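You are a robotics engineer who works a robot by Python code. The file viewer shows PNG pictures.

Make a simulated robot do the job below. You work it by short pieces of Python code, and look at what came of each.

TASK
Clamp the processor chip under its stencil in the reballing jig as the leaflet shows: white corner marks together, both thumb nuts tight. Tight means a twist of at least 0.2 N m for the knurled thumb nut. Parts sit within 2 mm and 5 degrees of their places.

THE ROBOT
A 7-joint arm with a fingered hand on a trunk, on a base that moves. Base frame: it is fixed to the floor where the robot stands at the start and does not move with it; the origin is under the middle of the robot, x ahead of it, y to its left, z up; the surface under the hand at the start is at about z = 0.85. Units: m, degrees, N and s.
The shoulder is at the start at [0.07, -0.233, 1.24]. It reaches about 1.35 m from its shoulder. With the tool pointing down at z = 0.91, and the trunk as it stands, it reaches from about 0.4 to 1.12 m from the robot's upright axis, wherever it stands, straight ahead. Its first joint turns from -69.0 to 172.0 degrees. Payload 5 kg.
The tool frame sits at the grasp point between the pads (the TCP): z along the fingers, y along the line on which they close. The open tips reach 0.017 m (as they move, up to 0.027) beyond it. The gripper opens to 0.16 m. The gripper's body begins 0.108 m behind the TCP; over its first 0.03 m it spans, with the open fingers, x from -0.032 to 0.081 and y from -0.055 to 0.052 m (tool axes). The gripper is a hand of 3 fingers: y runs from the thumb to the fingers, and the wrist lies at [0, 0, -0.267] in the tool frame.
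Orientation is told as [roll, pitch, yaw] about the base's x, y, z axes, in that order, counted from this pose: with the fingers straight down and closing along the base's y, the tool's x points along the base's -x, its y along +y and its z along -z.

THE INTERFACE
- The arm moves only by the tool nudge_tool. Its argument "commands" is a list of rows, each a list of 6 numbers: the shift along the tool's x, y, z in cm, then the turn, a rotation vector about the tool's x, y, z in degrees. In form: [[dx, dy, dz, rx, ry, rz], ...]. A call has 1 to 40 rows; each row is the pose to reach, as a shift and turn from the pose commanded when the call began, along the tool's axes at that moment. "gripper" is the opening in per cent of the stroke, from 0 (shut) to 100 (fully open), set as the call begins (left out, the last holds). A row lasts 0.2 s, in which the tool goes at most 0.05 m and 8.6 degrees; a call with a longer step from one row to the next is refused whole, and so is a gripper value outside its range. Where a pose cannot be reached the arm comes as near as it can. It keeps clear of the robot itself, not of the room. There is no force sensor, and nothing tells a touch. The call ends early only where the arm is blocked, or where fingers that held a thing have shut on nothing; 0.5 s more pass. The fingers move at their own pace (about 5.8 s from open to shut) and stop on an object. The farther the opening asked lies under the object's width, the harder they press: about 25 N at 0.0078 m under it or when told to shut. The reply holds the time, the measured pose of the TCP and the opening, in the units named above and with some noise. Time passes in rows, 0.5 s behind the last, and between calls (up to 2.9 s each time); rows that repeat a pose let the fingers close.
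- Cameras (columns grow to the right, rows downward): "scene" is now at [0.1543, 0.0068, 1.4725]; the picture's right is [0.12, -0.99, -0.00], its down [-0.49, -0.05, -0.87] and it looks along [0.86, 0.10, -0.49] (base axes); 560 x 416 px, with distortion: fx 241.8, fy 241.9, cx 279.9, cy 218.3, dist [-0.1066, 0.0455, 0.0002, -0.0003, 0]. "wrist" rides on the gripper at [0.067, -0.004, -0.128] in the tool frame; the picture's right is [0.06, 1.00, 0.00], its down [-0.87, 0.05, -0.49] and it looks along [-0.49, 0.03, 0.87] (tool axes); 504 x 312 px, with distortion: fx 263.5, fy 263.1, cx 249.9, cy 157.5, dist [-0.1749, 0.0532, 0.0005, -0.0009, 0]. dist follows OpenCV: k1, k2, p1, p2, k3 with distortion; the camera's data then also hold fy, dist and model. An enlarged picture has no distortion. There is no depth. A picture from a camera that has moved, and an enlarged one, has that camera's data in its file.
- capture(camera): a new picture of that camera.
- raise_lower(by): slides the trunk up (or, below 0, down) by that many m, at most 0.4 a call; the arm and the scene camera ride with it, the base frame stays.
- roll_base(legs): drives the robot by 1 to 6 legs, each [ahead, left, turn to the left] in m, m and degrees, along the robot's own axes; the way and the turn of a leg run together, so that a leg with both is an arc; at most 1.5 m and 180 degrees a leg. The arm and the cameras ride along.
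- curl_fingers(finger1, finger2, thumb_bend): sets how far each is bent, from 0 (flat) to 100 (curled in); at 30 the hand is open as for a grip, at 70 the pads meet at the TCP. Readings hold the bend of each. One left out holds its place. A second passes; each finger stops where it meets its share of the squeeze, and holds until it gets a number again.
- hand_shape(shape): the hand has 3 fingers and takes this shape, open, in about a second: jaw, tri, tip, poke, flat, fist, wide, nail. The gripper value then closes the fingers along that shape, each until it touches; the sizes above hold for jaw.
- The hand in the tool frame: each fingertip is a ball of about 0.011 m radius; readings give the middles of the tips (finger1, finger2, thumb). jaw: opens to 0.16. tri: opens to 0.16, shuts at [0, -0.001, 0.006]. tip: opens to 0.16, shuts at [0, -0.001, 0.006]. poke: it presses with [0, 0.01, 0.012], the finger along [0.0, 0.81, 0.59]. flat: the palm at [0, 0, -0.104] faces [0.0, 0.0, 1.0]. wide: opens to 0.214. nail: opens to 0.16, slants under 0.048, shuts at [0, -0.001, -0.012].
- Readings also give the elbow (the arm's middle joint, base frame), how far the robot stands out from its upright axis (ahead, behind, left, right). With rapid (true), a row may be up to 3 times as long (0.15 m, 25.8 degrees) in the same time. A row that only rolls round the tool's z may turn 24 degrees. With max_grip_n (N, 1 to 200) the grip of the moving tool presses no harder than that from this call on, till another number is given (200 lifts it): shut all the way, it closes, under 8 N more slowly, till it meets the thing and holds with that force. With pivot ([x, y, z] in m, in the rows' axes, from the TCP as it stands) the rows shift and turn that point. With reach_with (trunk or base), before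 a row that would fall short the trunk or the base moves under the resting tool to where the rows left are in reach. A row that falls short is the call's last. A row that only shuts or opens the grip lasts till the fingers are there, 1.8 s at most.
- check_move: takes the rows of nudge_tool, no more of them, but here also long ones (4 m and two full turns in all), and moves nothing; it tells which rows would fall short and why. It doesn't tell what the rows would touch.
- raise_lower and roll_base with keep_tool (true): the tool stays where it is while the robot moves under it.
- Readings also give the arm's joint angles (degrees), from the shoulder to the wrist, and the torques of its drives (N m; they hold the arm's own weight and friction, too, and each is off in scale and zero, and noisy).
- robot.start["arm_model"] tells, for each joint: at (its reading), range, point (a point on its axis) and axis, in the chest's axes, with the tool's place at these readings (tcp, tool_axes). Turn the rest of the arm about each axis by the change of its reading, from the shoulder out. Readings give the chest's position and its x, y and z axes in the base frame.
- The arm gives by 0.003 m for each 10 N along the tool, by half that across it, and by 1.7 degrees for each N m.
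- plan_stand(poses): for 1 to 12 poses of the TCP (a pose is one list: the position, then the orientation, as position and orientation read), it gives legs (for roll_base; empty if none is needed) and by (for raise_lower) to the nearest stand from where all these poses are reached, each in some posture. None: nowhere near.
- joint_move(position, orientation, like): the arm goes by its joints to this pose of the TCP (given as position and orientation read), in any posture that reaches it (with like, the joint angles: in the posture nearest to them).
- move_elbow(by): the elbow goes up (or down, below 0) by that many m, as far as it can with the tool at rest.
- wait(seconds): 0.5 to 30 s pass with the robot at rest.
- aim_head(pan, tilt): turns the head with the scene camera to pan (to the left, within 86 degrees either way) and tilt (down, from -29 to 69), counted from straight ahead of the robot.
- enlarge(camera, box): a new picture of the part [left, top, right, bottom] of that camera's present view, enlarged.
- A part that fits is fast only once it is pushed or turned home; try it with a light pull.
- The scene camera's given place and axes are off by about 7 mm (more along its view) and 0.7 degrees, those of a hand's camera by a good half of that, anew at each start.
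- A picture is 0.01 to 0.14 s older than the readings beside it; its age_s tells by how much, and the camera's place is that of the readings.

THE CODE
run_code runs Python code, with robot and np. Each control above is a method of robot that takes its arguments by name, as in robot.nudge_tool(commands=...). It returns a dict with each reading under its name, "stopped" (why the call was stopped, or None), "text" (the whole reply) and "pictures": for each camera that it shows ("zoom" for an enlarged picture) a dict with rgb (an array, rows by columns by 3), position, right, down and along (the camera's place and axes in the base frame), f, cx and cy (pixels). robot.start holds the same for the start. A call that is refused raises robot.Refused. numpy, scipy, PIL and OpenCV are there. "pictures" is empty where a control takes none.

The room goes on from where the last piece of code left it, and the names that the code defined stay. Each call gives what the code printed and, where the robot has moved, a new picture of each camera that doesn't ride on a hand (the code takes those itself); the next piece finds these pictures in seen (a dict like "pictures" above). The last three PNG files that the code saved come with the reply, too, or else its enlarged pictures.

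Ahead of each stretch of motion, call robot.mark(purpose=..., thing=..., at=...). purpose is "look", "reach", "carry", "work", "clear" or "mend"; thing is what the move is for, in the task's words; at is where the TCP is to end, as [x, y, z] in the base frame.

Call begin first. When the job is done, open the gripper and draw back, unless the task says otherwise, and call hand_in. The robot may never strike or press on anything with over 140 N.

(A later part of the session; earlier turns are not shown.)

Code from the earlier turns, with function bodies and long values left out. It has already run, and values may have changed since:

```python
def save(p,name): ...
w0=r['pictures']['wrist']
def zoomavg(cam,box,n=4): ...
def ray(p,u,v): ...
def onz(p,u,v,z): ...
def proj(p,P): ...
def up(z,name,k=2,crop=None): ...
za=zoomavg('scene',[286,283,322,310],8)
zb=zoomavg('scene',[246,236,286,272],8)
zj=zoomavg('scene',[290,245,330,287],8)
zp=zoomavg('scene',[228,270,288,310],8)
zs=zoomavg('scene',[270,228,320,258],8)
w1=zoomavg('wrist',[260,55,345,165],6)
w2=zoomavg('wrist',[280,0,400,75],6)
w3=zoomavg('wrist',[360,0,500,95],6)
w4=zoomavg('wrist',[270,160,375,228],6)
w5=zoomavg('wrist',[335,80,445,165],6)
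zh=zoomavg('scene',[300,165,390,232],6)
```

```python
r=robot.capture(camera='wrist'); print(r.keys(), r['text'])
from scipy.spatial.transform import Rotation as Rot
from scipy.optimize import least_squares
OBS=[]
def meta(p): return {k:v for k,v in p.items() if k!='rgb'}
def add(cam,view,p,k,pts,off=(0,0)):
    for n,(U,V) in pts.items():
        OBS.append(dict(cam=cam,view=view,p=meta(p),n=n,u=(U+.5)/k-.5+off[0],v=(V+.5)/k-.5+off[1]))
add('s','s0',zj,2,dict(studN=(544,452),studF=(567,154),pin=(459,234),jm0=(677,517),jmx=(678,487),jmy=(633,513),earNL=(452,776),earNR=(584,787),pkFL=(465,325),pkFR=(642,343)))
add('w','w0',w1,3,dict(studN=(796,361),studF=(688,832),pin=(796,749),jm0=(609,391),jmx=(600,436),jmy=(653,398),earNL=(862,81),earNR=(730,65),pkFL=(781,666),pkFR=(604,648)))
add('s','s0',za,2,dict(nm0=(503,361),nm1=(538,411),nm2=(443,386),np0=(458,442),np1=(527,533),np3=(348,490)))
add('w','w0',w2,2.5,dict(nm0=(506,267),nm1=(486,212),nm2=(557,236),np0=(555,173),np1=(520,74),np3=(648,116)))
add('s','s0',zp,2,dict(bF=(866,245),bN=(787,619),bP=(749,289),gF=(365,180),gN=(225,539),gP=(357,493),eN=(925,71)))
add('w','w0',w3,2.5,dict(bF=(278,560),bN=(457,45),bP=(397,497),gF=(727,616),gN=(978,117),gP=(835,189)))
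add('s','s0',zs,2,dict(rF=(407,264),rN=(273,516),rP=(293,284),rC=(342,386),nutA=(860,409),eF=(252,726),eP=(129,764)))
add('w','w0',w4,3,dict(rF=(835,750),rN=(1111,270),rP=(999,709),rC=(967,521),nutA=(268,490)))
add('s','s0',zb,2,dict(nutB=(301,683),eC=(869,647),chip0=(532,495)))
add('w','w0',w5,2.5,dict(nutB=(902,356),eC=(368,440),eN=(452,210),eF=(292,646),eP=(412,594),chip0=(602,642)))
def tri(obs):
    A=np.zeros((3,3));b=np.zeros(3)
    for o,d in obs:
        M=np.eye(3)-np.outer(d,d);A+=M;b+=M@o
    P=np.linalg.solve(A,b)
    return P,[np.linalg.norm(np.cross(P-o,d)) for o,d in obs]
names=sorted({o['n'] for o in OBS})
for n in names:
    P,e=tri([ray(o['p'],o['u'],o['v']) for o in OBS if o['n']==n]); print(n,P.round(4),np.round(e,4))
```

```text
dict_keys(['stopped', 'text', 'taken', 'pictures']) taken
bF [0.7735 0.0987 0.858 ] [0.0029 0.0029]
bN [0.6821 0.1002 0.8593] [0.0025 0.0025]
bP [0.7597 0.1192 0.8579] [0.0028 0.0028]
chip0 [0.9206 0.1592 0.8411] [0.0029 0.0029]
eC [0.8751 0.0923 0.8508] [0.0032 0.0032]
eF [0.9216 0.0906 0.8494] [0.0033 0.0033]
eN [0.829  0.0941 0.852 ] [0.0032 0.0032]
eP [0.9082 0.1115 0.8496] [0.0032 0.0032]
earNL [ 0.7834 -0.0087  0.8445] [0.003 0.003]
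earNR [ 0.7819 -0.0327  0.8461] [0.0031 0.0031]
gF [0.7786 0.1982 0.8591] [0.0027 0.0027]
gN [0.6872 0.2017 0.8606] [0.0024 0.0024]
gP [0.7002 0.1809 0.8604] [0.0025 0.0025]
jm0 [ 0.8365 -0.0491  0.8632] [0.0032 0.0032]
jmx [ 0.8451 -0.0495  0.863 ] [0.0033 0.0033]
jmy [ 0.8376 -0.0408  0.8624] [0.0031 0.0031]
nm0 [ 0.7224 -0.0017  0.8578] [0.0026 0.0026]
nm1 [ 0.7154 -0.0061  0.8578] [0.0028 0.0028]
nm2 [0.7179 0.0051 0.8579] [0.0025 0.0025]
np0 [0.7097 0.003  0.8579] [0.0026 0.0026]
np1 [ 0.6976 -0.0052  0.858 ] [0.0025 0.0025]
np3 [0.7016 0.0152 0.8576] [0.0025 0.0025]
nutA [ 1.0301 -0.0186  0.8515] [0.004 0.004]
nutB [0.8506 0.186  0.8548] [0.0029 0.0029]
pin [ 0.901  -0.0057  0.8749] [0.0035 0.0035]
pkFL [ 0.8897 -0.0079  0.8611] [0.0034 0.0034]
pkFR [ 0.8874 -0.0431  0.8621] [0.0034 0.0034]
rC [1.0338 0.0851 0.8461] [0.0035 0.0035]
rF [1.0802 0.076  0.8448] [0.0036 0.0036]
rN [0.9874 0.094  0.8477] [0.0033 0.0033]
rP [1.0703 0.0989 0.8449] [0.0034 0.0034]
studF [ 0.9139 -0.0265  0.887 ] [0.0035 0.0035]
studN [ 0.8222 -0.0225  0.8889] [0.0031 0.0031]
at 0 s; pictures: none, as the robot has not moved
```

```python
def camR(p):
    M=np.array([p['right'],p['down'],p['along']]).T
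    u,s,vt=np.linalg.svd(M); return u@vt
def corr(p,d,e=None):
    """d: mount error in camera frame; e: per-view error in the base frame"""
    R=camR(p); o=np.array(p['position'])+R@d[:3]; R=R@Rot.from_rotvec(d[3:]).as_matrix()
    if e is not None:
        o=o+e[:3]; R=Rot.from_rotvec(e[3:]).as_matrix()@R
    q=dict(p); q.update(position=o,right=R[:,0],down=R[:,1],along=R[:,2]); return q
LEVEL=[['bF','bN','bP'],['gF','gN','gP'],['eC','eF','eN','eP','rC','rF','rN','rP'],['jm0','jmx','jmy'],['studF','studN'],['nutA','nutB'],['nm0','nm1','nm2','np0','np1','np3'],['earNL','earNR']]
OBS=[o for o in OBS if o['n'] not in('pkFL','pkFR')]
def BA(sp=0.0006,sr=0.12,verbose=True):
    global CAL,PT,VE
    names=sorted({o['n'] for o in OBS if len({q['view'] for q in OBS if q['n']==o['n']})>1}); views=sorted({o['view'] for o in OBS})
    obs=[o for o in OBS if o['n'] in names]
    P0=np.array([tri([ray(o['p'],o['u'],o['v']) for o in obs if o['n']==n])[0] for n in names])
    ni=np.array([names.index(o['n']) for o in obs]); vi=np.array([views.index(o['view']) for o in obs]); ci=np.array([0 if o['cam']=='s' else 1 for o in obs])
    R0=np.array([camR(o['p']) for o in obs]); O0=np.array([o['p']['position'] for o in obs])
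    D=np.array([camR(o['p']).T@ray(o['p'],o['u'],o['v'])[1] for o in obs]); xy=D[:,:2]/D[:,2:]
    sig=np.array([max(0.6/o['p']['f'],0.0002) for o in obs])
    nv=len(views)
    def un(x): return x[:12].reshape(2,6),x[12:12+6*nv].reshape(nv,6),x[12+6*nv:].reshape(-1,3)
    def res(x):
        C,E,P=un(x)
        o=O0+np.einsum('nij,nj->ni',R0,C[ci,:3])+E[vi,:3]
        R=Rot.from_rotvec(E[vi,3:]).as_matrix()@R0@Rot.from_rotvec(C[ci,3:]).as_matrix()
        Q=np.einsum('nji,nj->ni',R,P[ni]-o)
        r=[((Q[:,:2]/Q[:,2:]-xy)/sig[:,None]).ravel()]
        r+=[C[0,:3]/[.005,.005,.008],C[0,3:]/np.radians(.6),C[1,:3]/.003,C[1,3:]/np.radians(.4),(E[:,:3]/sp).ravel(),(E[:,3:]/np.radians(sr)).ravel()]
        for g in LEVEL:
            z=np.array([P[names.index(n),2] for n in g if n in names])
            if len(z)>1: r.append((z-z.mean())/.0001)
        return np.concatenate(r)
    s=least_squares(res,np.r_[np.zeros(12+6*nv),P0.ravel()],x_scale=0.001)
    C,E,P=un(s.x); CAL={'s':C[0],'w':C[1]}; PT=dict(zip(names,P)); VE=dict(zip(views,E))
    sd=np.sqrt(np.diag(np.linalg.inv(s.jac.T@s.jac))); sC,sE,sP=un(sd)
    rr=s.fun[:2*len(obs)].reshape(-1,2)
    print('rms',rr.std().round(2),'bad',[(o['n'],o['view'],e.round(1)) for o,e in zip(obs,rr) if abs(e).max()>2.5])
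    for i,k in enumerate('sw'): print(k,(C[i,:3]*1e3).round(2),np.degrees(C[i,3:]).round(2),'+-',(sC[i,:3]*1e3).round(2),np.degrees(sC[i,3:]).round(2))
    for v,e in VE.items(): print(v,(e[:3]*1e3).round(2),np.degrees(e[3:]).round(2))
    if verbose:
        for n,p,q in zip(names,P,sP): print(n,p.round(4),(q*1e3).round(1))
BA()
zac=corr(za,CAL['s'],VE['s0'])
for U,V in [(505,343),(207,470),(368,690),(670,551)]: print(onz(zac,U/2,V/2,PT['nm0'][2]).round(4))
R00=np.diag([-1.,1,-1])
def Rof(yaw,roll=0,pitch=0): return Rot.from_euler('xyz',[roll,pitch,yaw],degrees=True).as_matrix()@R00
CMD=np.array([0.7944,-0.1099,1.1175,0.])  # x,y,z,yaw as commanded
def rows_for(Q,base=None):
    b=CMD if base is None else base
    R=Rof(b[3]); out=[]
    for q in Q:
        d=R.T@(np.array(q[:3])-b[:3])*100
        out.append([*map(float,d),0.,0.,float(-(q[3]-b[3]))])
    return out
print(robot.check_move(commands=rows_for([[.70,.005,.97,124],[.70,.005,.88,124],[.70,.005,.95,124],[.868,-.025,.95,-2.5],[.868,-.025,.89,-2.5],[.92,.17,.87,45],[1.034,.085,.875,-11],[.733,.2,.95,90],[.733,.2,.88,178],[.914,-.026,.91,200]]))['text'])
```

```text
rms 0.33 bad []
s [-1.51  4.04  2.69] [ 0.24  0.51 -0.18] +- [3.76 3.3  7.42] [0.19 0.29 0.25]
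w [-0.53  1.08 -1.06] [-0.17  0.07 -0.22] +- [2.75 2.8  2.86] [0.21 0.29 0.29]
s0 [-0.02  0.02 -0.06] [-0.02 -0.01 -0.01]
w0 [ 0.02 -0.02  0.06] [-0.   -0.02  0.02]
bF [0.7728 0.0935 0.8625] [3.8 4.  6. ]
bN [0.6825 0.0955 0.8625] [3.4 3.8 6. ]
bP [0.759  0.1138 0.8625] [3.7 4.1 6. ]
chip0 [0.916  0.1516 0.8493] [5.1 4.7 6.2]
eC [0.8725 0.0865 0.8573] [4.6 4.1 6.1]
eF [0.9174 0.0843 0.8573] [5.1 4.2 6.1]
eN [0.8275 0.0887 0.8573] [4.2 4.  6.1]
eP [0.9043 0.105  0.8573] [4.9 4.3 6.1]
earNL [ 0.7832 -0.0127  0.8483] [3.8 3.4 6.1]
earNR [ 0.7826 -0.0364  0.8484] [3.7 3.3 6.1]
gF [0.7771 0.1913 0.8646] [4.  4.8 6. ]
gN [0.6871 0.1955 0.8646] [3.6 4.7 6. ]
gP [0.7    0.1749 0.8646] [3.6 4.5 6. ]
jm0 [ 0.8366 -0.0528  0.8661] [4.2 3.4 5.9]
jmx [ 0.845  -0.0532  0.8661] [4.2 3.4 5.9]
jmy [ 0.8371 -0.0446  0.8661] [4.2 3.4 5.9]
nm0 [ 0.7229 -0.0055  0.8603] [3.4 3.3 6. ]
nm1 [ 0.716  -0.0098  0.8603] [3.3 3.3 6. ]
nm2 [0.7184 0.0013 0.8603] [3.4 3.3 6. ]
np0 [ 7.103e-01 -8.000e-04  8.603e-01] [3.3 3.3 6. ]
np1 [ 0.6982 -0.0089  0.8603] [3.3 3.3 6. ]
np3 [0.7021 0.0113 0.8603] [3.3 3.4 6. ]
nutA [ 1.0229 -0.0234  0.8613] [6.4 3.9 6.1]
nutB [0.8478 0.1788 0.8614] [4.5 4.8 6.1]
pin [ 0.8988 -0.01    0.8803] [4.8 3.6 5.8]
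rC [1.0249 0.0779 0.8573] [6.3 4.4 6.1]
rF [1.069  0.0686 0.8573] [6.9 4.5 6.1]
rN [0.9807 0.0871 0.8573] [5.8 4.4 6.1]
rP [1.0593 0.091  0.8573] [6.8 4.6 6.1]
studF [ 0.9117 -0.0306  0.8923] [4.9 3.6 5.6]
studN [ 0.8218 -0.0263  0.8923] [4.  3.4 5.6]
[ 0.7256 -0.0057  0.8603]
[0.703  0.0272 0.8603]
[0.6744 0.0077 0.8603]
[ 0.6973 -0.0249  0.8603]
every row is in reach
fingertips at the last pose, as now bent (base frame): [[0.957, -0.104, 0.903], [0.929, -0.114, 0.903], [0.881, 0.062, 0.905]]
at 0 s; pictures: scene
```

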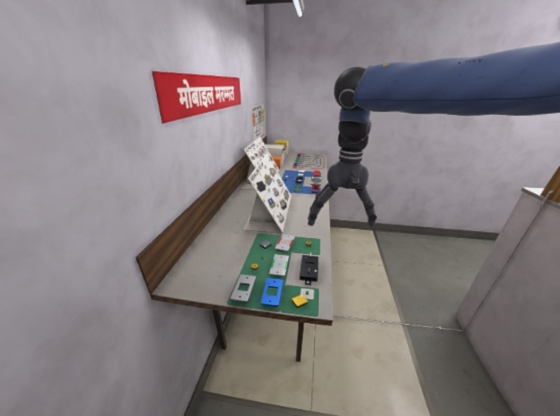

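```python
LOG=[]
def show(r):
    print('t',r['time'],'pos',r['position'],'ori',r['orientation'],'open',r['opening'],'stopped',r['stopped']); print(' cmd',CMD.round(4),'tips',np.array(r['fingertips']).tolist(),'bend',r['bend']); print(' q',r['joint angles'],'tau',r['joint torques'])
def send(Q,quiet=False,**kw):
    global CMD,LAST
    r=robot.nudge_tool(commands=rows_for(Q),**kw); CMD=np.array(Q[-1],float); LAST=r
    LOG.append((CMD.copy(),{k:v for k,v in r.items() if k!='pictures'}))
    if not quiet: show(r)
    if r['stopped']: print(r['text'])
    return r
def path(W,v=0.035,w=7.5,blend=0.03,nmin=3):
    """smooth path through waypoints [x,y,z,yaw]; v, w: top step per row"""
    k=v/w; P=np.array([CMD]+[np.array(q,float) for q in W])*[1,1,1,k]
    pts=[P[0]]
    for i in range(1,len(P)-1):
        a,b=P[i-1]-P[i],P[i+1]-P[i]; la,lb=np.linalg.norm(a),np.linalg.norm(b)
        A=P[i]+a/la*min(blend,la*.5); B=P[i]+b/lb*min(blend,lb*.5)
        pts+=[(1-t)**2*A+2*t*(1-t)*P[i]+t*t*B for t in np.linspace(0,1,15)]
    pts=np.array(pts+[P[-1]]); s=np.r_[0,np.cumsum(np.linalg.norm(np.diff(pts,axis=0),axis=1))]
    n=nmin
    while True:
        i=np.arange(n); wt=np.minimum(np.minimum(i+1,n-i),3.)
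        if s[-1]*wt.max()/wt.sum()<=v: break
        n+=1
    u=np.cumsum(wt)/wt.sum()*s[-1]
    return np.array([np.interp(u,s,pts[:,j]) for j in range(4)]).T/[1,1,1,k]
def go(W,v=0.035,w=7.5,blend=0.03,nmin=3,**kw): return send(path(W,v,w,blend,nmin),**kw)
robot.mark(purpose='reach',thing='gold chip nest',at=[0.700,0.001,0.875])
r=go([[0.700,0.001,0.94,124.5]],w=8.3,gripper=36)
print(r['pictures'].keys())
p=robot.capture(camera='wrist')['pictures']['wrist']; up(p,'a.png',3); print(meta(p)); v1=p
```

```text
t 4.3 pos [0.6983, -0.0, 0.9369] ori [0.2, 0.1, 124.2] open 0.0572 stopped None
 cmd [7.000e-01 1.000e-03 9.400e-01 1.245e+02] tips [[0.015, 0.0386, 0.0059], [-0.0157, 0.0382, 0.0067], [0.0005, -0.0414, 0.0053]] bend [56.0, 56.0, 56.0]
 q [120.2, 15.8, -123.5, 109.5, -58.0, 19.4, -33.5] tau [43.13, 0.81, 11.86, -8.86, 0.15, 0.01, 0.47]
dict_keys([])
{'position': array([ 0.7389, -0.0515,  1.0649]), 'right': array([-0.792 , -0.6105,  0.0041]), 'down': array([-0.5304,  0.6914,  0.4906]), 'along': array([-0.3024,  0.3863, -0.8714]), 'f': 263.5, 'cx': 249.9, 'cy': 157.5, 'fy': 263.1, 'dist': array([-0.1749,  0.0532,  0.0005, -0.0009,  0.    ]), 'model': 'radial', 'age_s': 0.036}
at 4 s; pictures: scene, a.png
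```

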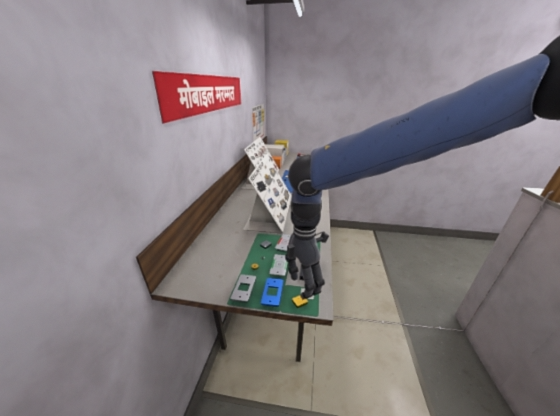

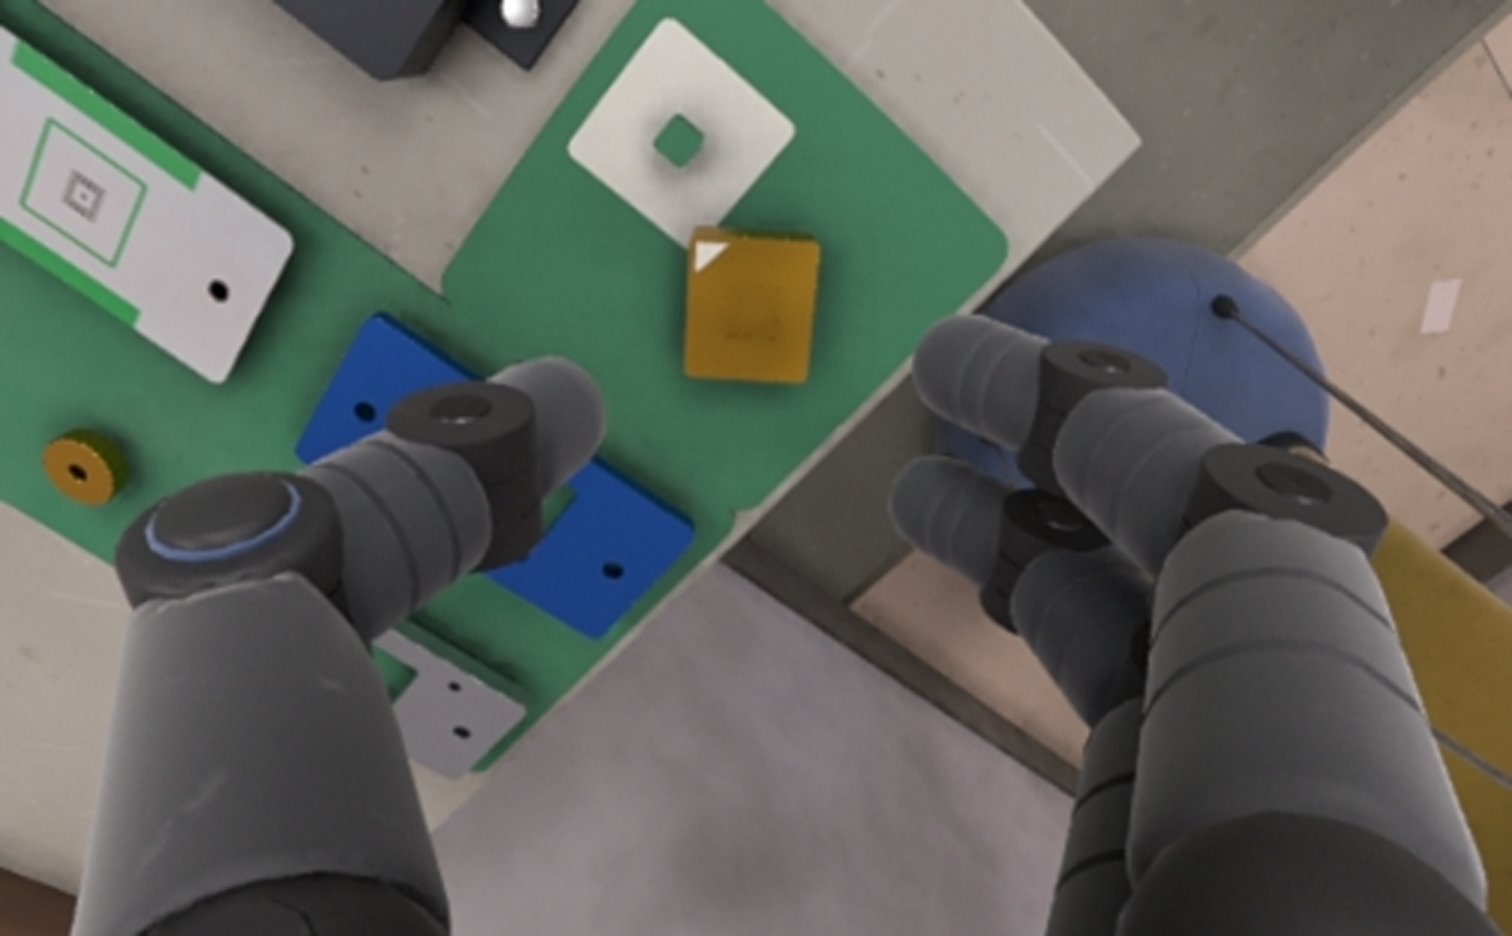

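```python
print(meta(seen['scene'])); print(meta(robot.start['pictures']['scene']))
for i in range(2): print(robot.capture(camera='wrist')['pictures']['wrist']['position'])
u1=zoomavg('wrist',[165,0,300,135],4); up(u1,'a.png',3)
u2=zoomavg('wrist',[0,40,135,175],4); up(u2,'b.png',3)
u3=zoomavg('wrist',[125,170,240,262],4); up(u3,'c.png',3)
u4=zoomavg('wrist',[220,70,280,132],6)
```

```text
{'position': array([0.154 , 0.0077, 1.4725]), 'right': array([ 0.1156, -0.9933, -0.0029]), 'down': array([-0.4916, -0.0547, -0.8691]), 'along': array([ 0.8631,  0.1019, -0.4946]), 'f': 241.8, 'cx': 279.9, 'cy': 218.3, 'fy': 241.9, 'dist': array([-0.1066,  0.0455,  0.0002, -0.0003,  0.    ]), 'model': 'radial', 'age_s': 0.024}
{'position': array([0.1543, 0.0068, 1.4725]), 'right': array([ 0.1156, -0.9933, -0.0036]), 'down': array([-0.4918, -0.0541, -0.869 ]), 'along': array([ 0.863 ,  0.1022, -0.4947]), 'f': 241.8, 'cx': 279.9, 'cy': 218.3, 'fy': 241.9, 'dist': array([-0.1066,  0.0455,  0.0002, -0.0003,  0.    ]), 'model': 'radial', 'age_s': 0.023}
[ 0.7389 -0.0515  1.0649]
[ 0.7389 -0.0515  1.0649]
at 4 s; pictures: a.png, b.png, c.png
```

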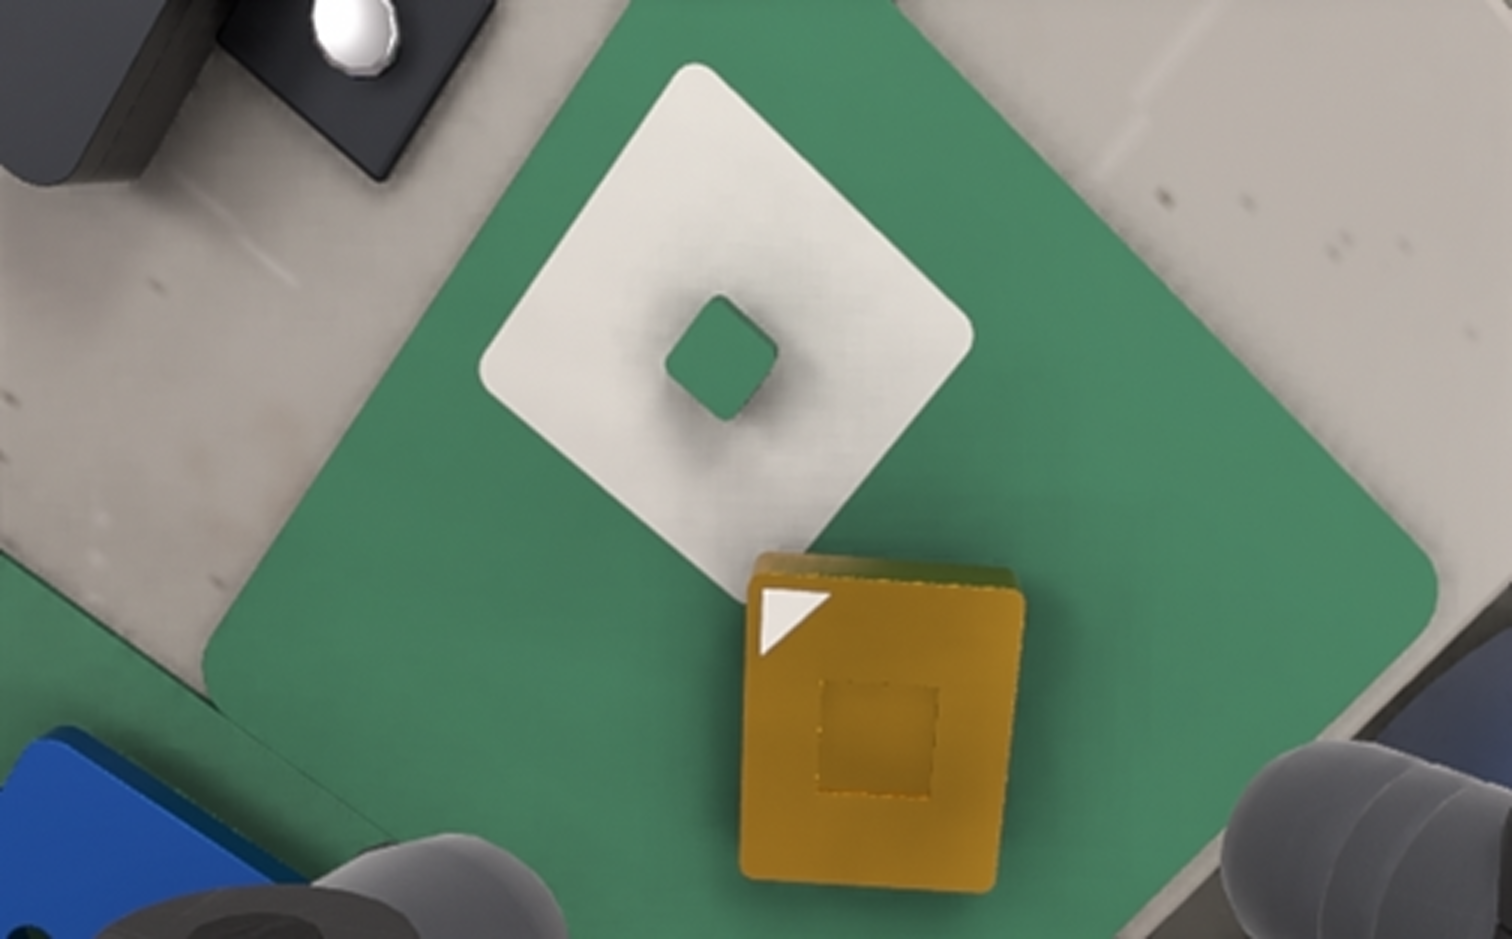

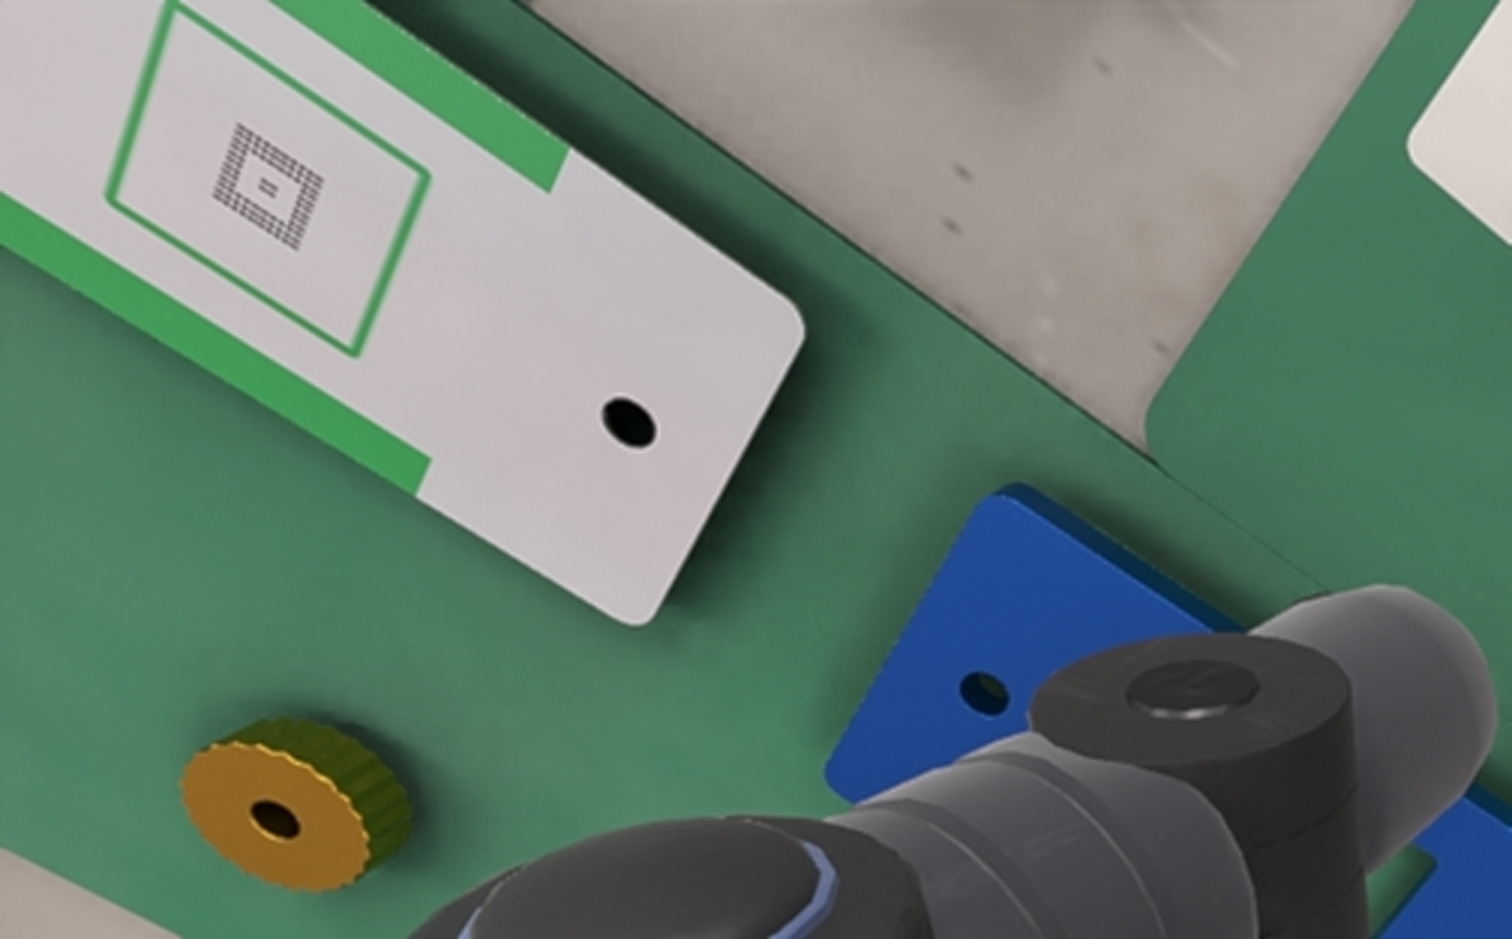

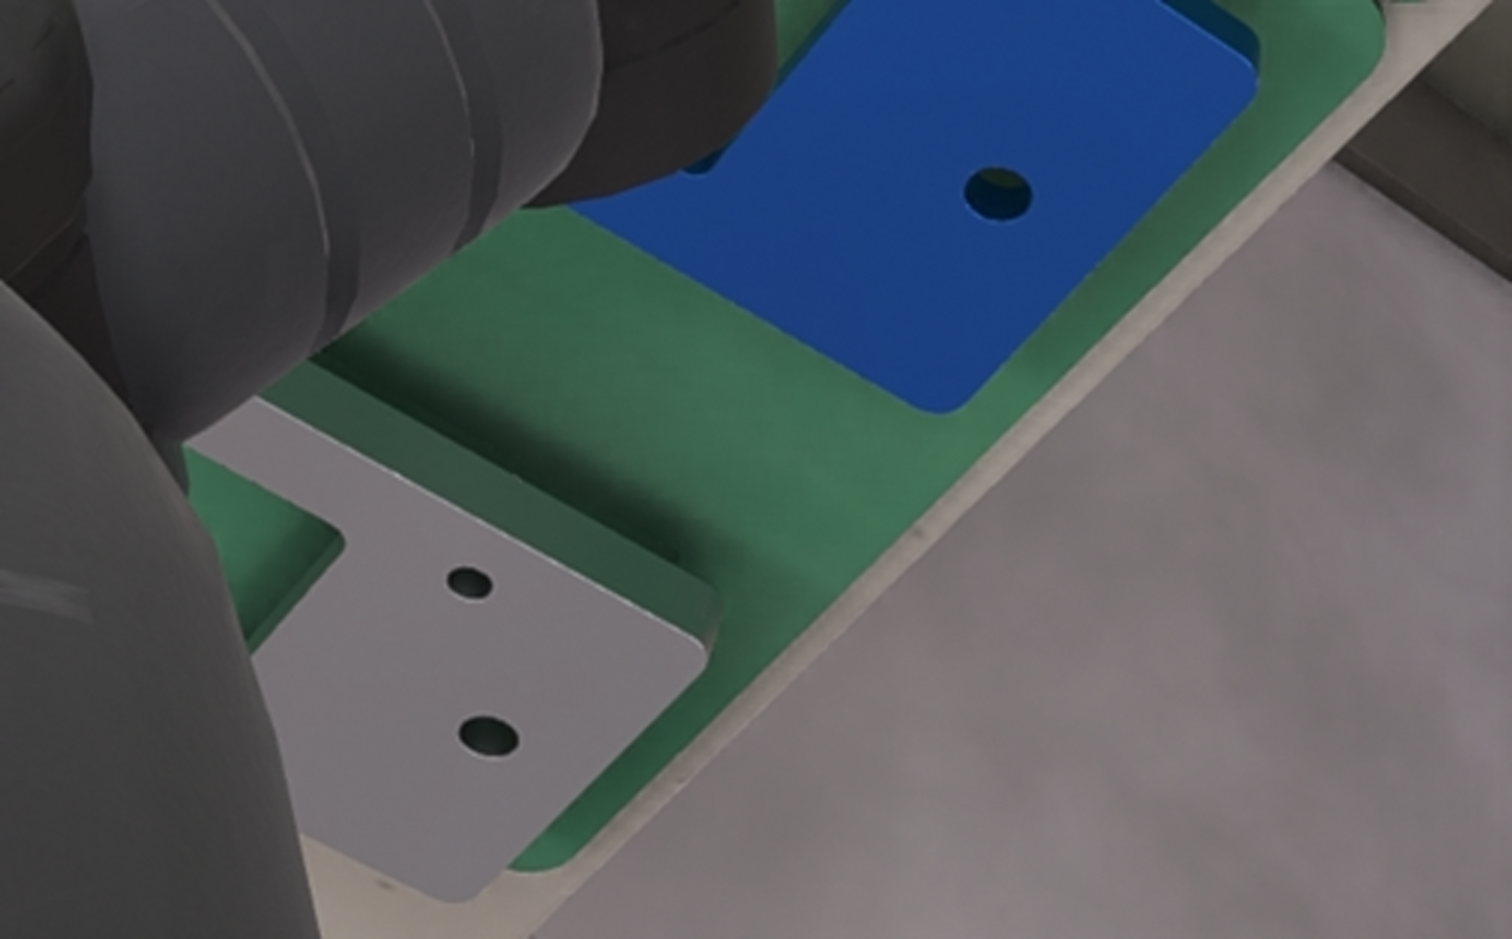

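```python
add('w','w1',u1,3,dict(nm0=(763,589),nm1=(831,595),nm2=(761,657),np0=(821,680),np1=(939,686),np3=(817,792),earNL=(381,184)))
add('w','w1',u2,3,dict(eC=(268,187),eN=(629,422),nutB=(275,819),bF=(984,693)))
add('w','w1',u3,3,dict(bN=(998,194),gP=(469,583),gN=(488,736)))
OBS=[o for o in OBS if o['n'] not in('earNL','earNR')]
BA(sp=0.0001,sr=0.01)
```

```text
rms 0.39 bad []
s [-1.33  4.12  3.9 ] [ 0.2   0.58 -0.26] +- [2.84 2.6  3.14] [0.1  0.25 0.18]
w [-0.19 -0.06 -1.82] [-0.16 -0.04 -0.3 ] +- [0.6  1.35 2.34] [0.06 0.16 0.25]
s0 [-0.  0. -0.] [-0. -0. -0.]
w0 [-0. -0.  0.] [-0. -0. -0.]
w1 [ 0. -0. -0.] [0. 0. 0.]
bF [0.7712 0.0921 0.8634] [0.9 1.  3.1]
bN [0.6813 0.0941 0.8634] [0.9 1.  3. ]
bP [0.7575 0.1124 0.8634] [1.  1.1 3.1]
chip0 [0.9139 0.15   0.8502] [1.5 1.6 3.2]
eC [0.8706 0.0852 0.8581] [1.1 1.2 3.1]
eF [0.9154 0.083  0.8581] [1.2 1.3 3.1]
eN [0.8257 0.0874 0.8582] [1.  1.1 3.1]
eP [0.9022 0.1036 0.8581] [1.3 1.4 3.1]
gF [0.7755 0.1896 0.8653] [1.4 1.4 3. ]
gN [0.686  0.1939 0.8654] [1.4 1.4 3. ]
gP [0.6989 0.1733 0.8653] [1.3 1.3 3. ]
jm0 [ 0.8347 -0.0536  0.8673] [0.6 0.7 3.1]
jmx [ 0.8431 -0.054   0.8673] [0.6 0.7 3.1]
jmy [ 0.8352 -0.0454  0.8673] [0.6 0.7 3.1]
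nm0 [ 0.7214 -0.0065  0.8616] [0.4 0.5 3.1]
nm1 [ 0.7145 -0.0108  0.8616] [0.4 0.5 3.1]
nm2 [7.168e-01 3.000e-04 8.616e-01] [0.4 0.5 3.1]
np0 [ 0.7089 -0.0018  0.8616] [0.4 0.5 3.1]
np1 [ 0.6968 -0.01    0.8616] [0.4 0.5 3.1]
np3 [0.7007 0.0102 0.8616] [0.5 0.6 3.1]
nutA [ 1.0207 -0.0243  0.8622] [1.2 1.6 3.1]
nutB [0.8461 0.1771 0.8622] [1.4 1.5 3.1]
pin [ 0.8968 -0.0109  0.8814] [1.  1.  3.1]
rC [1.0224 0.0766 0.8581] [1.5 1.8 3.1]
rF [1.0664 0.0673 0.8581] [1.6 1.9 3.1]
rN [0.9784 0.0857 0.8581] [1.4 1.6 3.1]
rP [1.0567 0.0896 0.8581] [1.7 1.9 3.1]
studF [ 0.9096 -0.0314  0.8934] [0.9 1.  3. ]
studN [ 0.82   -0.0272  0.8934] [0.6 0.7 3. ]
at 4 s; pictures: none, as the robot has not moved
```

```python
f1=zoomavg('wrist',[150,95,350,195],4); up(f1,'a.png',3)
f2=zoomavg('scene',[282,255,328,310],6); up(f2,'b.png',2.5)
up(zh,'c.png',3,crop=(30,290,500,400))
```

```text
at 4 s; pictures: a.png, b.png, c.png
```

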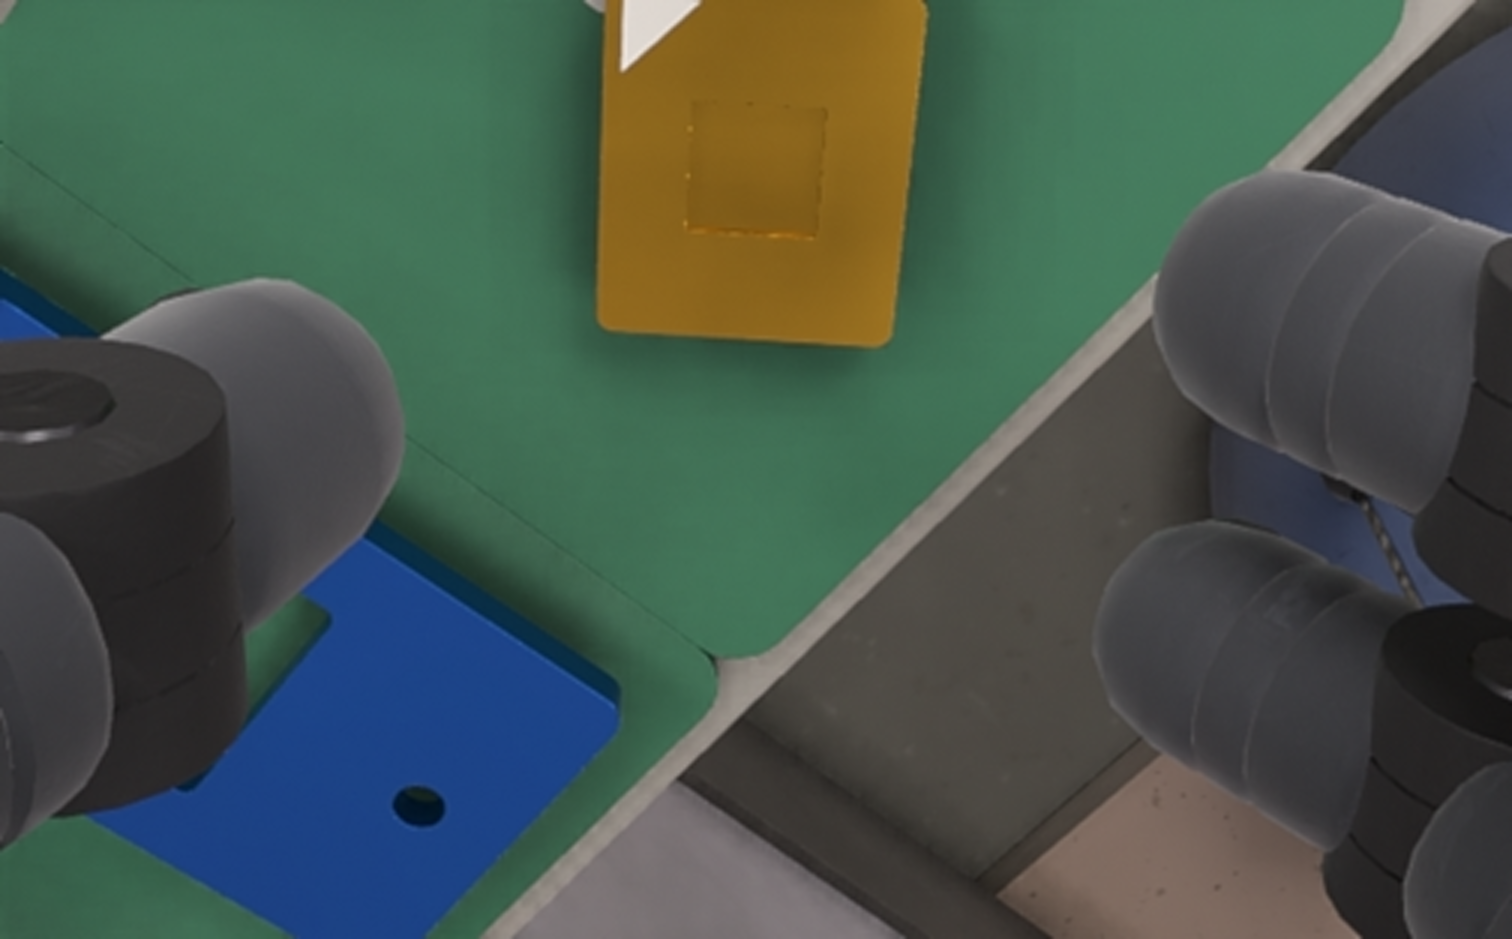

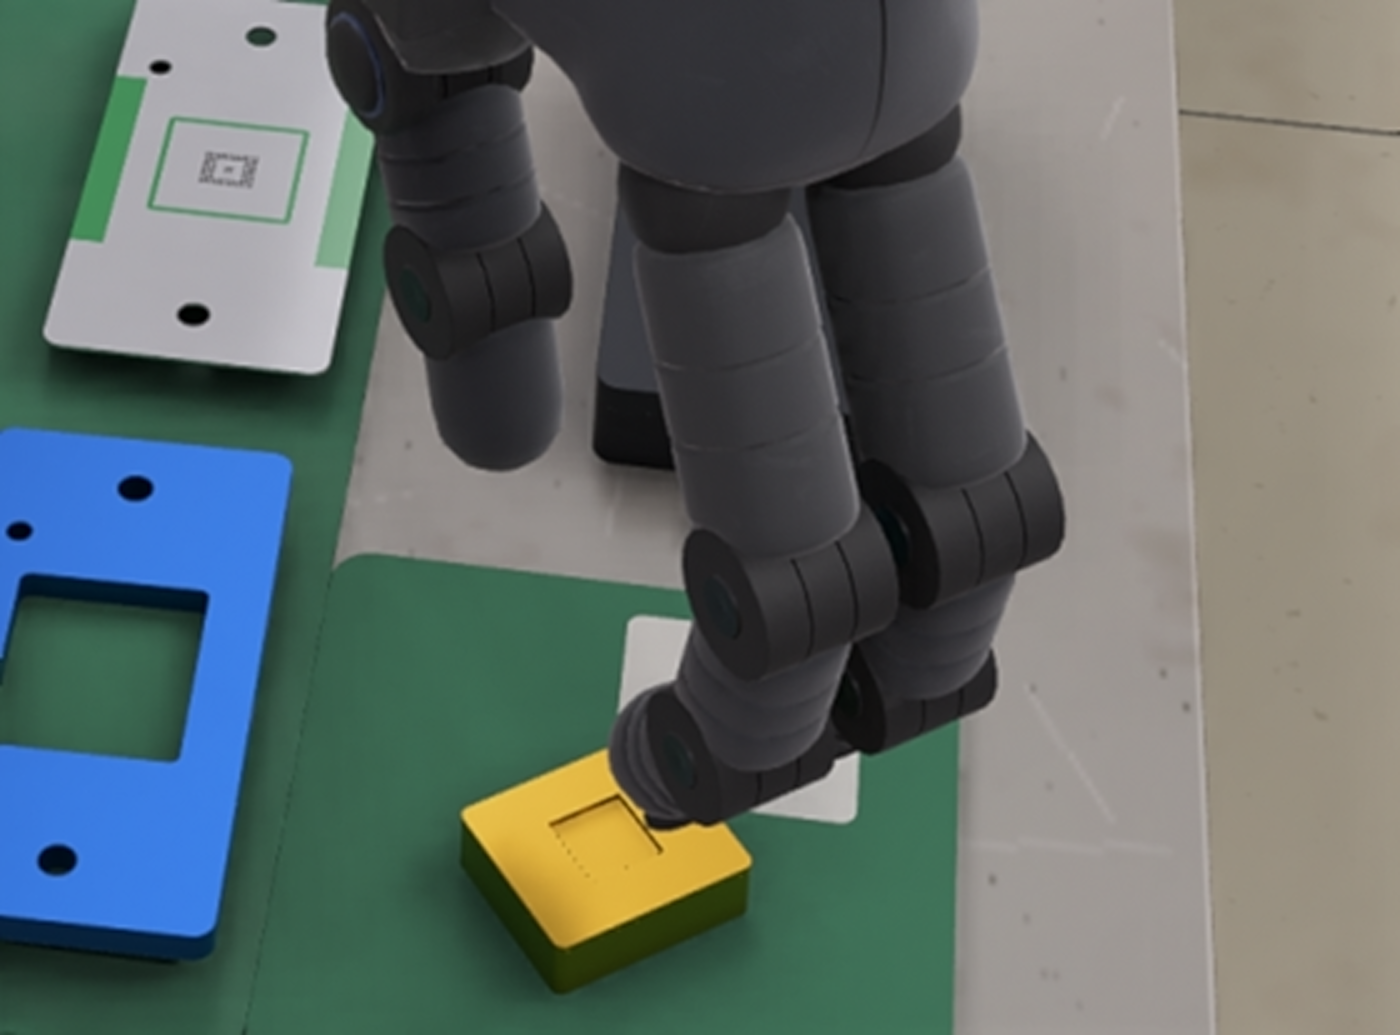

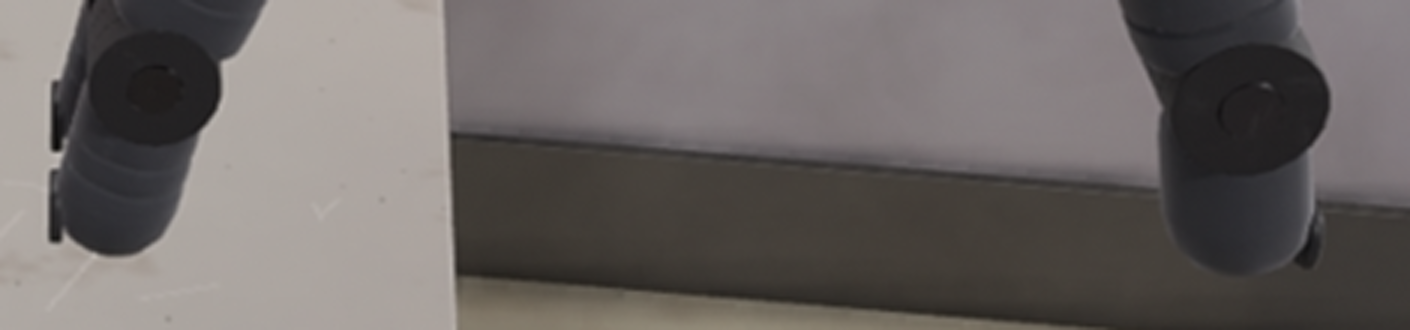

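```python
def C(p,cam=None):
    if cam is None: cam='s' if p['position'][0]<0.4 else 'w'
    return corr(p,CAL[cam])
def px(U,V,k,off=(0,0)): return (U+.5)/k-.5+off[0],(V+.5)/k-.5+off[1]
def cone(p,pts,k,off=(0,0)):
    D=np.array([ray(p,*px(U,V,k,off))[1] for U,V in pts]); a=np.linalg.lstsq(D,np.ones(len(D)),rcond=None)[0]
    n=np.linalg.norm(a); return np.array(p['position']),a/n,np.sqrt(1-1/n**2)
# nominal mount
Rm=R00.T@camR(w0); pm=np.array([.067,-.004,-.128])
def tool_of(p):
    R=camR(p)@Rm.T; return np.array(p['position'])-R@pm,R
def rpy(R): return Rot.from_matrix(R@R00.T).as_euler('xyz',degrees=True)
T,R=tool_of(f1); print(T,rpy(R),tool_of(w0)[0])
E=dict(f1=[(1154,300),(1170,245),(1200,205),(1265,171),(1165,350),(1200,400)],f2=[(1094,640),(1105,595),(1150,540),(1205,521),(1110,700)],th=[(406,430),(390,365),(350,310),(290,281),(392,490),(360,538)])
for (n,pts),t in zip(E.items(),[(.015,.039,.006),(-.015,.039,.006),(0,-.041,.005)]):
    o,d,s=cone(C(f1),pts,3); o=R.T@(o-T); d=R.T@d
    L=(t[2]-o[2])/d[2]; print(n,(o+L*d).round(4),'r',round(L*s,4))
a=cone(C(f1),E['th'],3); b=cone(C(f2),[(433,415),(445,445),(470,466),(500,471),(535,460),(556,435),(563,400)],2.5)
P,e=tri([a[:2],b[:2]]); print('thumb',(R.T@(P-T)).round(4),e,np.linalg.norm(P-b[0])*b[2])
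T0,R0=tool_of(w0)
for pts,x in (([(62,215),(75,242),(115,256),(150,246),(173,220)],.015),([(1163,205),(1175,243),(1205,268),(1238,275),(1275,265),(1298,243)],0)):
    o,d,s=cone(C(zh),pts,3,(30,290)); o=R0.T@(o-T0); d=R0.T@d; L=(x-o[0])/d[0]; print((o+L*d).round(4),L*s)
```

```text
[0.6976061  0.00147016 0.93692353] [ 2.45943235e-01 -4.43092951e-03  1.24054942e+02] [ 0.7932 -0.1092  1.1154]
f1 [0.0169 0.0388 0.006 ] r 0.0097
f2 [-0.0134  0.0393  0.006 ] r 0.0101
th [ 0.0014 -0.0394  0.005 ] r 0.0118
thumb [ 0.0004 -0.0399  0.0071] [np.float64(6.637081015468467e-05), np.float64(6.637081015453782e-05)] 0.011348516403452337
[0.015  0.0902 0.0107] 0.009572002593714032
[ 0.     -0.0903  0.0085] 0.011065497628435483
at 4 s; pictures: none, as the robot has not moved
```

```python
import inspect
FIX={}
def addray(cam,view,p,n,d):
    uv=proj(p,np.array(p['position'])+d)[0]; OBS.append(dict(cam=cam,view=view,p=meta(p),n=n,u=uv[0],v=uv[1]))
for (n,pts),t in zip(E.items(),[(.015,.0395,.006),(-.015,.0395,.006),(0,-.0405,.005)]):
    addray('w','w1',f1,'t1'+n,cone(f1,pts,3)[1]); FIX['t1'+n]=T+R@np.array(t)
addray('s','s1',f2,'t1th',cone(f2,[(433,415),(445,445),(470,466),(500,471),(535,460),(556,435),(563,400)],2.5)[1])
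for n,pts,t in (('t0f1',[(62,215),(75,242),(115,256),(150,246),(173,220)],(.015,.091,.0065)),('t0th',[(1163,205),(1175,243),(1205,268),(1238,275),(1275,265),(1298,243)],(0,-.092,.005))):
    addray('s','s0',zh,n,cone(zh,pts,3,(30,290))[1]); FIX[n]=T0+R0@np.array(t)
def BA(sp=0.0001,sr=0.01,verbose=True):
    global CAL,PT,VE
    names=sorted({o['n'] for o in OBS if o['n'] in FIX or len({q['view'] for q in OBS if q['n']==o['n']})>1}); views=sorted({o['view'] for o in OBS})
    obs=[o for o in OBS if o['n'] in names]
    P0=np.array([FIX[n] if n in FIX else tri([ray(o['p'],o['u'],o['v']) for o in obs if o['n']==n])[0] for n in names])
    ni=np.array([names.index(o['n']) for o in obs]); vi=np.array([views.index(o['view']) for o in obs]); ci=np.array([0 if o['cam']=='s' else 1 for o in obs])
    R0=np.array([camR(o['p']) for o in obs]); O0=np.array([o['p']['position'] for o in obs])
    D=np.array([camR(o['p']).T@ray(o['p'],o['u'],o['v'])[1] for o in obs]); xy=D[:,:2]/D[:,2:]
    sig=np.array([max(0.4/o['p']['f'],0.00015) for o in obs])
    nv=len(views)
    def un(x): return x[:12].reshape(2,6),x[12:12+6*nv].reshape(nv,6),x[12+6*nv:].reshape(-1,3)
    def res(x):
        C,E,P=un(x)
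        o=O0+np.einsum('nij,nj->ni',R0,C[ci,:3])+E[vi,:3]
        R=Rot.from_rotvec(E[vi,3:]).as_matrix()@R0@Rot.from_rotvec(C[ci,3:]).as_matrix()
        Q=np.einsum('nji,nj->ni',R,P[ni]-o)
        r=[((Q[:,:2]/Q[:,2:]-xy)/sig[:,None]).ravel()]
        r+=[C[0,:3]/[.005,.005,.008],C[0,3:]/np.radians(.6),C[1,:3]/.003,C[1,3:]/np.radians(.4),(E[:,:3]/sp).ravel(),(E[:,3:]/np.radians(sr)).ravel()]
        for g in LEVEL:
            z=np.array([P[names.index(n),2] for n in g if n in names])
            if len(z)>1: r.append((z-z.mean())/.0001)
        for n in FIX: r.append((P[names.index(n)]-FIX[n])/.0008)
        return np.concatenate(r)
    s=least_squares(res,np.r_[np.zeros(12+6*nv),P0.ravel()],x_scale=0.001)
    C,E,P=un(s.x); CAL={'s':C[0],'w':C[1]}; PT=dict(zip(names,P)); VE=dict(zip(views,E))
    sd=np.sqrt(np.diag(np.linalg.inv(s.jac.T@s.jac))); sC,sE,sP=un(sd)
    rr=s.fun[:2*len(obs)].reshape(-1,2)
    print('rms',rr.std().round(2),'bad',[(o['n'],o['view'],e.round(1)) for o,e in zip(obs,rr) if abs(e).max()>2.5])
    for i,k in enumerate('sw'): print(k,(C[i,:3]*1e3).round(2),np.degrees(C[i,3:]).round(2),'+-',(sC[i,:3]*1e3).round(2),np.degrees(sC[i,3:]).round(2))
    if verbose:
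        for n,p,q in zip(names,P,sP):
            if verbose is True or n in verbose: print(n,p.round(4),(q*1e3).round(1))
np.set_printoptions(suppress=True,linewidth=160)
BA(verbose=['nm0','np1','np3','jm0','studN','studF','chip0','bN','bF','gN','rC','nutA'])
def intool(p,U,V,k,ax,val,off=(0,0),tool=None):
    T,R=tool_of(p) if tool is None else tool
    o,d=ray(C(p),*px(U,V,k,off)); o=R.T@(o-T); d=R.T@d; return o+d*(val-o[ax])/d[ax]
print('hubs',intool(v1,1103,362,3,0,.0275),intool(v1,1293,485,3,0,.029),intool(v1,460,408,3,0,.014))
def height(p,top,bot,k,ztop):
    P=onz(C(p),*px(*top,k),ztop); o,d=ray(C(p),*px(*bot,k)); L=np.dot((P-o)[:2],d[:2])/np.dot(d[:2],d[:2]); return ztop-(o+L*d)[2]
zn=PT['nm0'][2]; zj_=PT['jm0'][2]
print('nest h',height(za,(520,617),(514,691),2,zn),'chip pocket',height(za,(400,468),(399.4,477),2,zn),'jig pocket',height(zj,(550,333),(548,363),2,zj_),'blue',height(zp,(780,681),(780,704),2,PT['bN'][2]),'grey',height(zp,(200,597),(203,628),2,PT['gN'][2]),'nut',height(zb,(300,738),(301,778),2,PT['nutB'][2]),'chip',height(zb,(450,516),(450,522),2,PT['chip0'][2]))
print('nest centre',(PT['np1']+PT['np3'])/2)
c=[onz(C(u1),*px(U,V,3),zn) for U,V in [(748,600),(739,860),(1024,610),(997,870)]]; print(c,[np.degrees(np.arctan2(*(c[i+1]-c[i])[1::-1])) for i in (0,2)])
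```

```text
rms 0.54 bad []
s [-3.65  0.58  0.63] [ 0.17  0.73 -0.19] +- [1.99 0.95 1.64] [0.06 0.17 0.1 ]
w [-0.57  1.43 -4.63] [-0.17 -0.07 -0.14] +- [0.31 0.35 0.5 ] [0.04 0.11 0.16]
bF [0.7718 0.0926 0.8658] [0.6 0.5 0.7]
bN [0.6817 0.0948 0.8658] [0.6 0.5 0.7]
chip0 [0.9151 0.1502 0.8525] [0.8 1.  0.9]
gN [0.6867 0.1949 0.8677] [0.9 0.7 0.8]
jm0 [ 0.8351 -0.0538  0.8698] [0.3 0.4 0.7]
nm0 [ 0.7216 -0.0062  0.864 ] [0.3 0.3 0.7]
np1 [ 0.697  -0.0097  0.8639] [0.3 0.3 0.7]
np3 [0.7009 0.0106 0.8639] [0.3 0.3 0.7]
nutA [ 1.0217 -0.025   0.8645] [0.7 1.  0.8]
rC [1.0237 0.0762 0.8605] [0.8 1.1 0.8]
studF [ 0.9101 -0.0318  0.8959] [0.5 0.7 0.7]
studN [ 0.8204 -0.0273  0.8959] [0.3 0.4 0.7]
hubs [ 0.0275      0.05399598 -0.01850693] [ 0.029       0.06156825 -0.05912254] [ 0.014      -0.0475405  -0.02144695]
nest h 0.011861207877829072 chip pocket 0.0014446735790570875 jig pocket 0.00763179195290431 blue 0.005644434195993475 grey 0.007625177177780218 nut 0.008547566036722798 chip 0.001340648105918718
nest centre [0.69896705 0.00047632 0.86392996]
[array([ 0.7221905 , -0.00387163,  0.86399079]), array([0.70337312, 0.02453466, 0.86399079]), array([ 0.69469154, -0.02358405,  0.86399079]), array([0.67542338, 0.00475175, 0.86399079])] [np.float64(123.52196144040362), np.float64(124.2154415054852)]
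at 4 s; pictures: none, as the robot has not moved
```

```python
def now():
    p=robot.capture(camera='wrist')['pictures']['wrist']; T,R=tool_of(p); a=rpy(R)
    yaw=a[2]+360*round((CMD[3]-a[2])/360)
    return np.r_[T,yaw],a,p
CMD=CMD+np.array([-.0018,.0006,-.0026,0])
go([[0.6992,0.0005,0.8730,124.2]],v=0.025,gripper=29)
m,a,p=now(); print(m,a,m-CMD)
g1=zoomavg('wrist',[150,80,350,205],3); up(g1,'a.png',3)
g2=zoomavg('scene',[282,280,322,315],4); up(g2,'b.png',2)
```

```text
t 6.2 pos [0.6999, 0.002, 0.8784] ori [0.0, 0.0, 124.3] open 0.0464 stopped None
 cmd [  0.6992   0.0005   0.873  124.2   ] tips [[0.0148, 0.0339, 0.0065], [-0.015, 0.0341, 0.0053], [-0.0002, -0.0348, 0.0047]] bend [59.0, 59.0, 58.0]
 q [115.9, 14.7, -125.6, 108.9, -55.7, 14.7, -33.5] tau [44.09, 0.32, 11.54, -7.13, 0.0, -0.11, 0.48]
[  0.69942357   0.00174751   0.87468224 124.29787299] [  0.1297454   -0.06223884 124.29787299] [0.00022357 0.00124751 0.00168224 0.09787299]
at 6 s; pictures: scene, a.png, b.png
```

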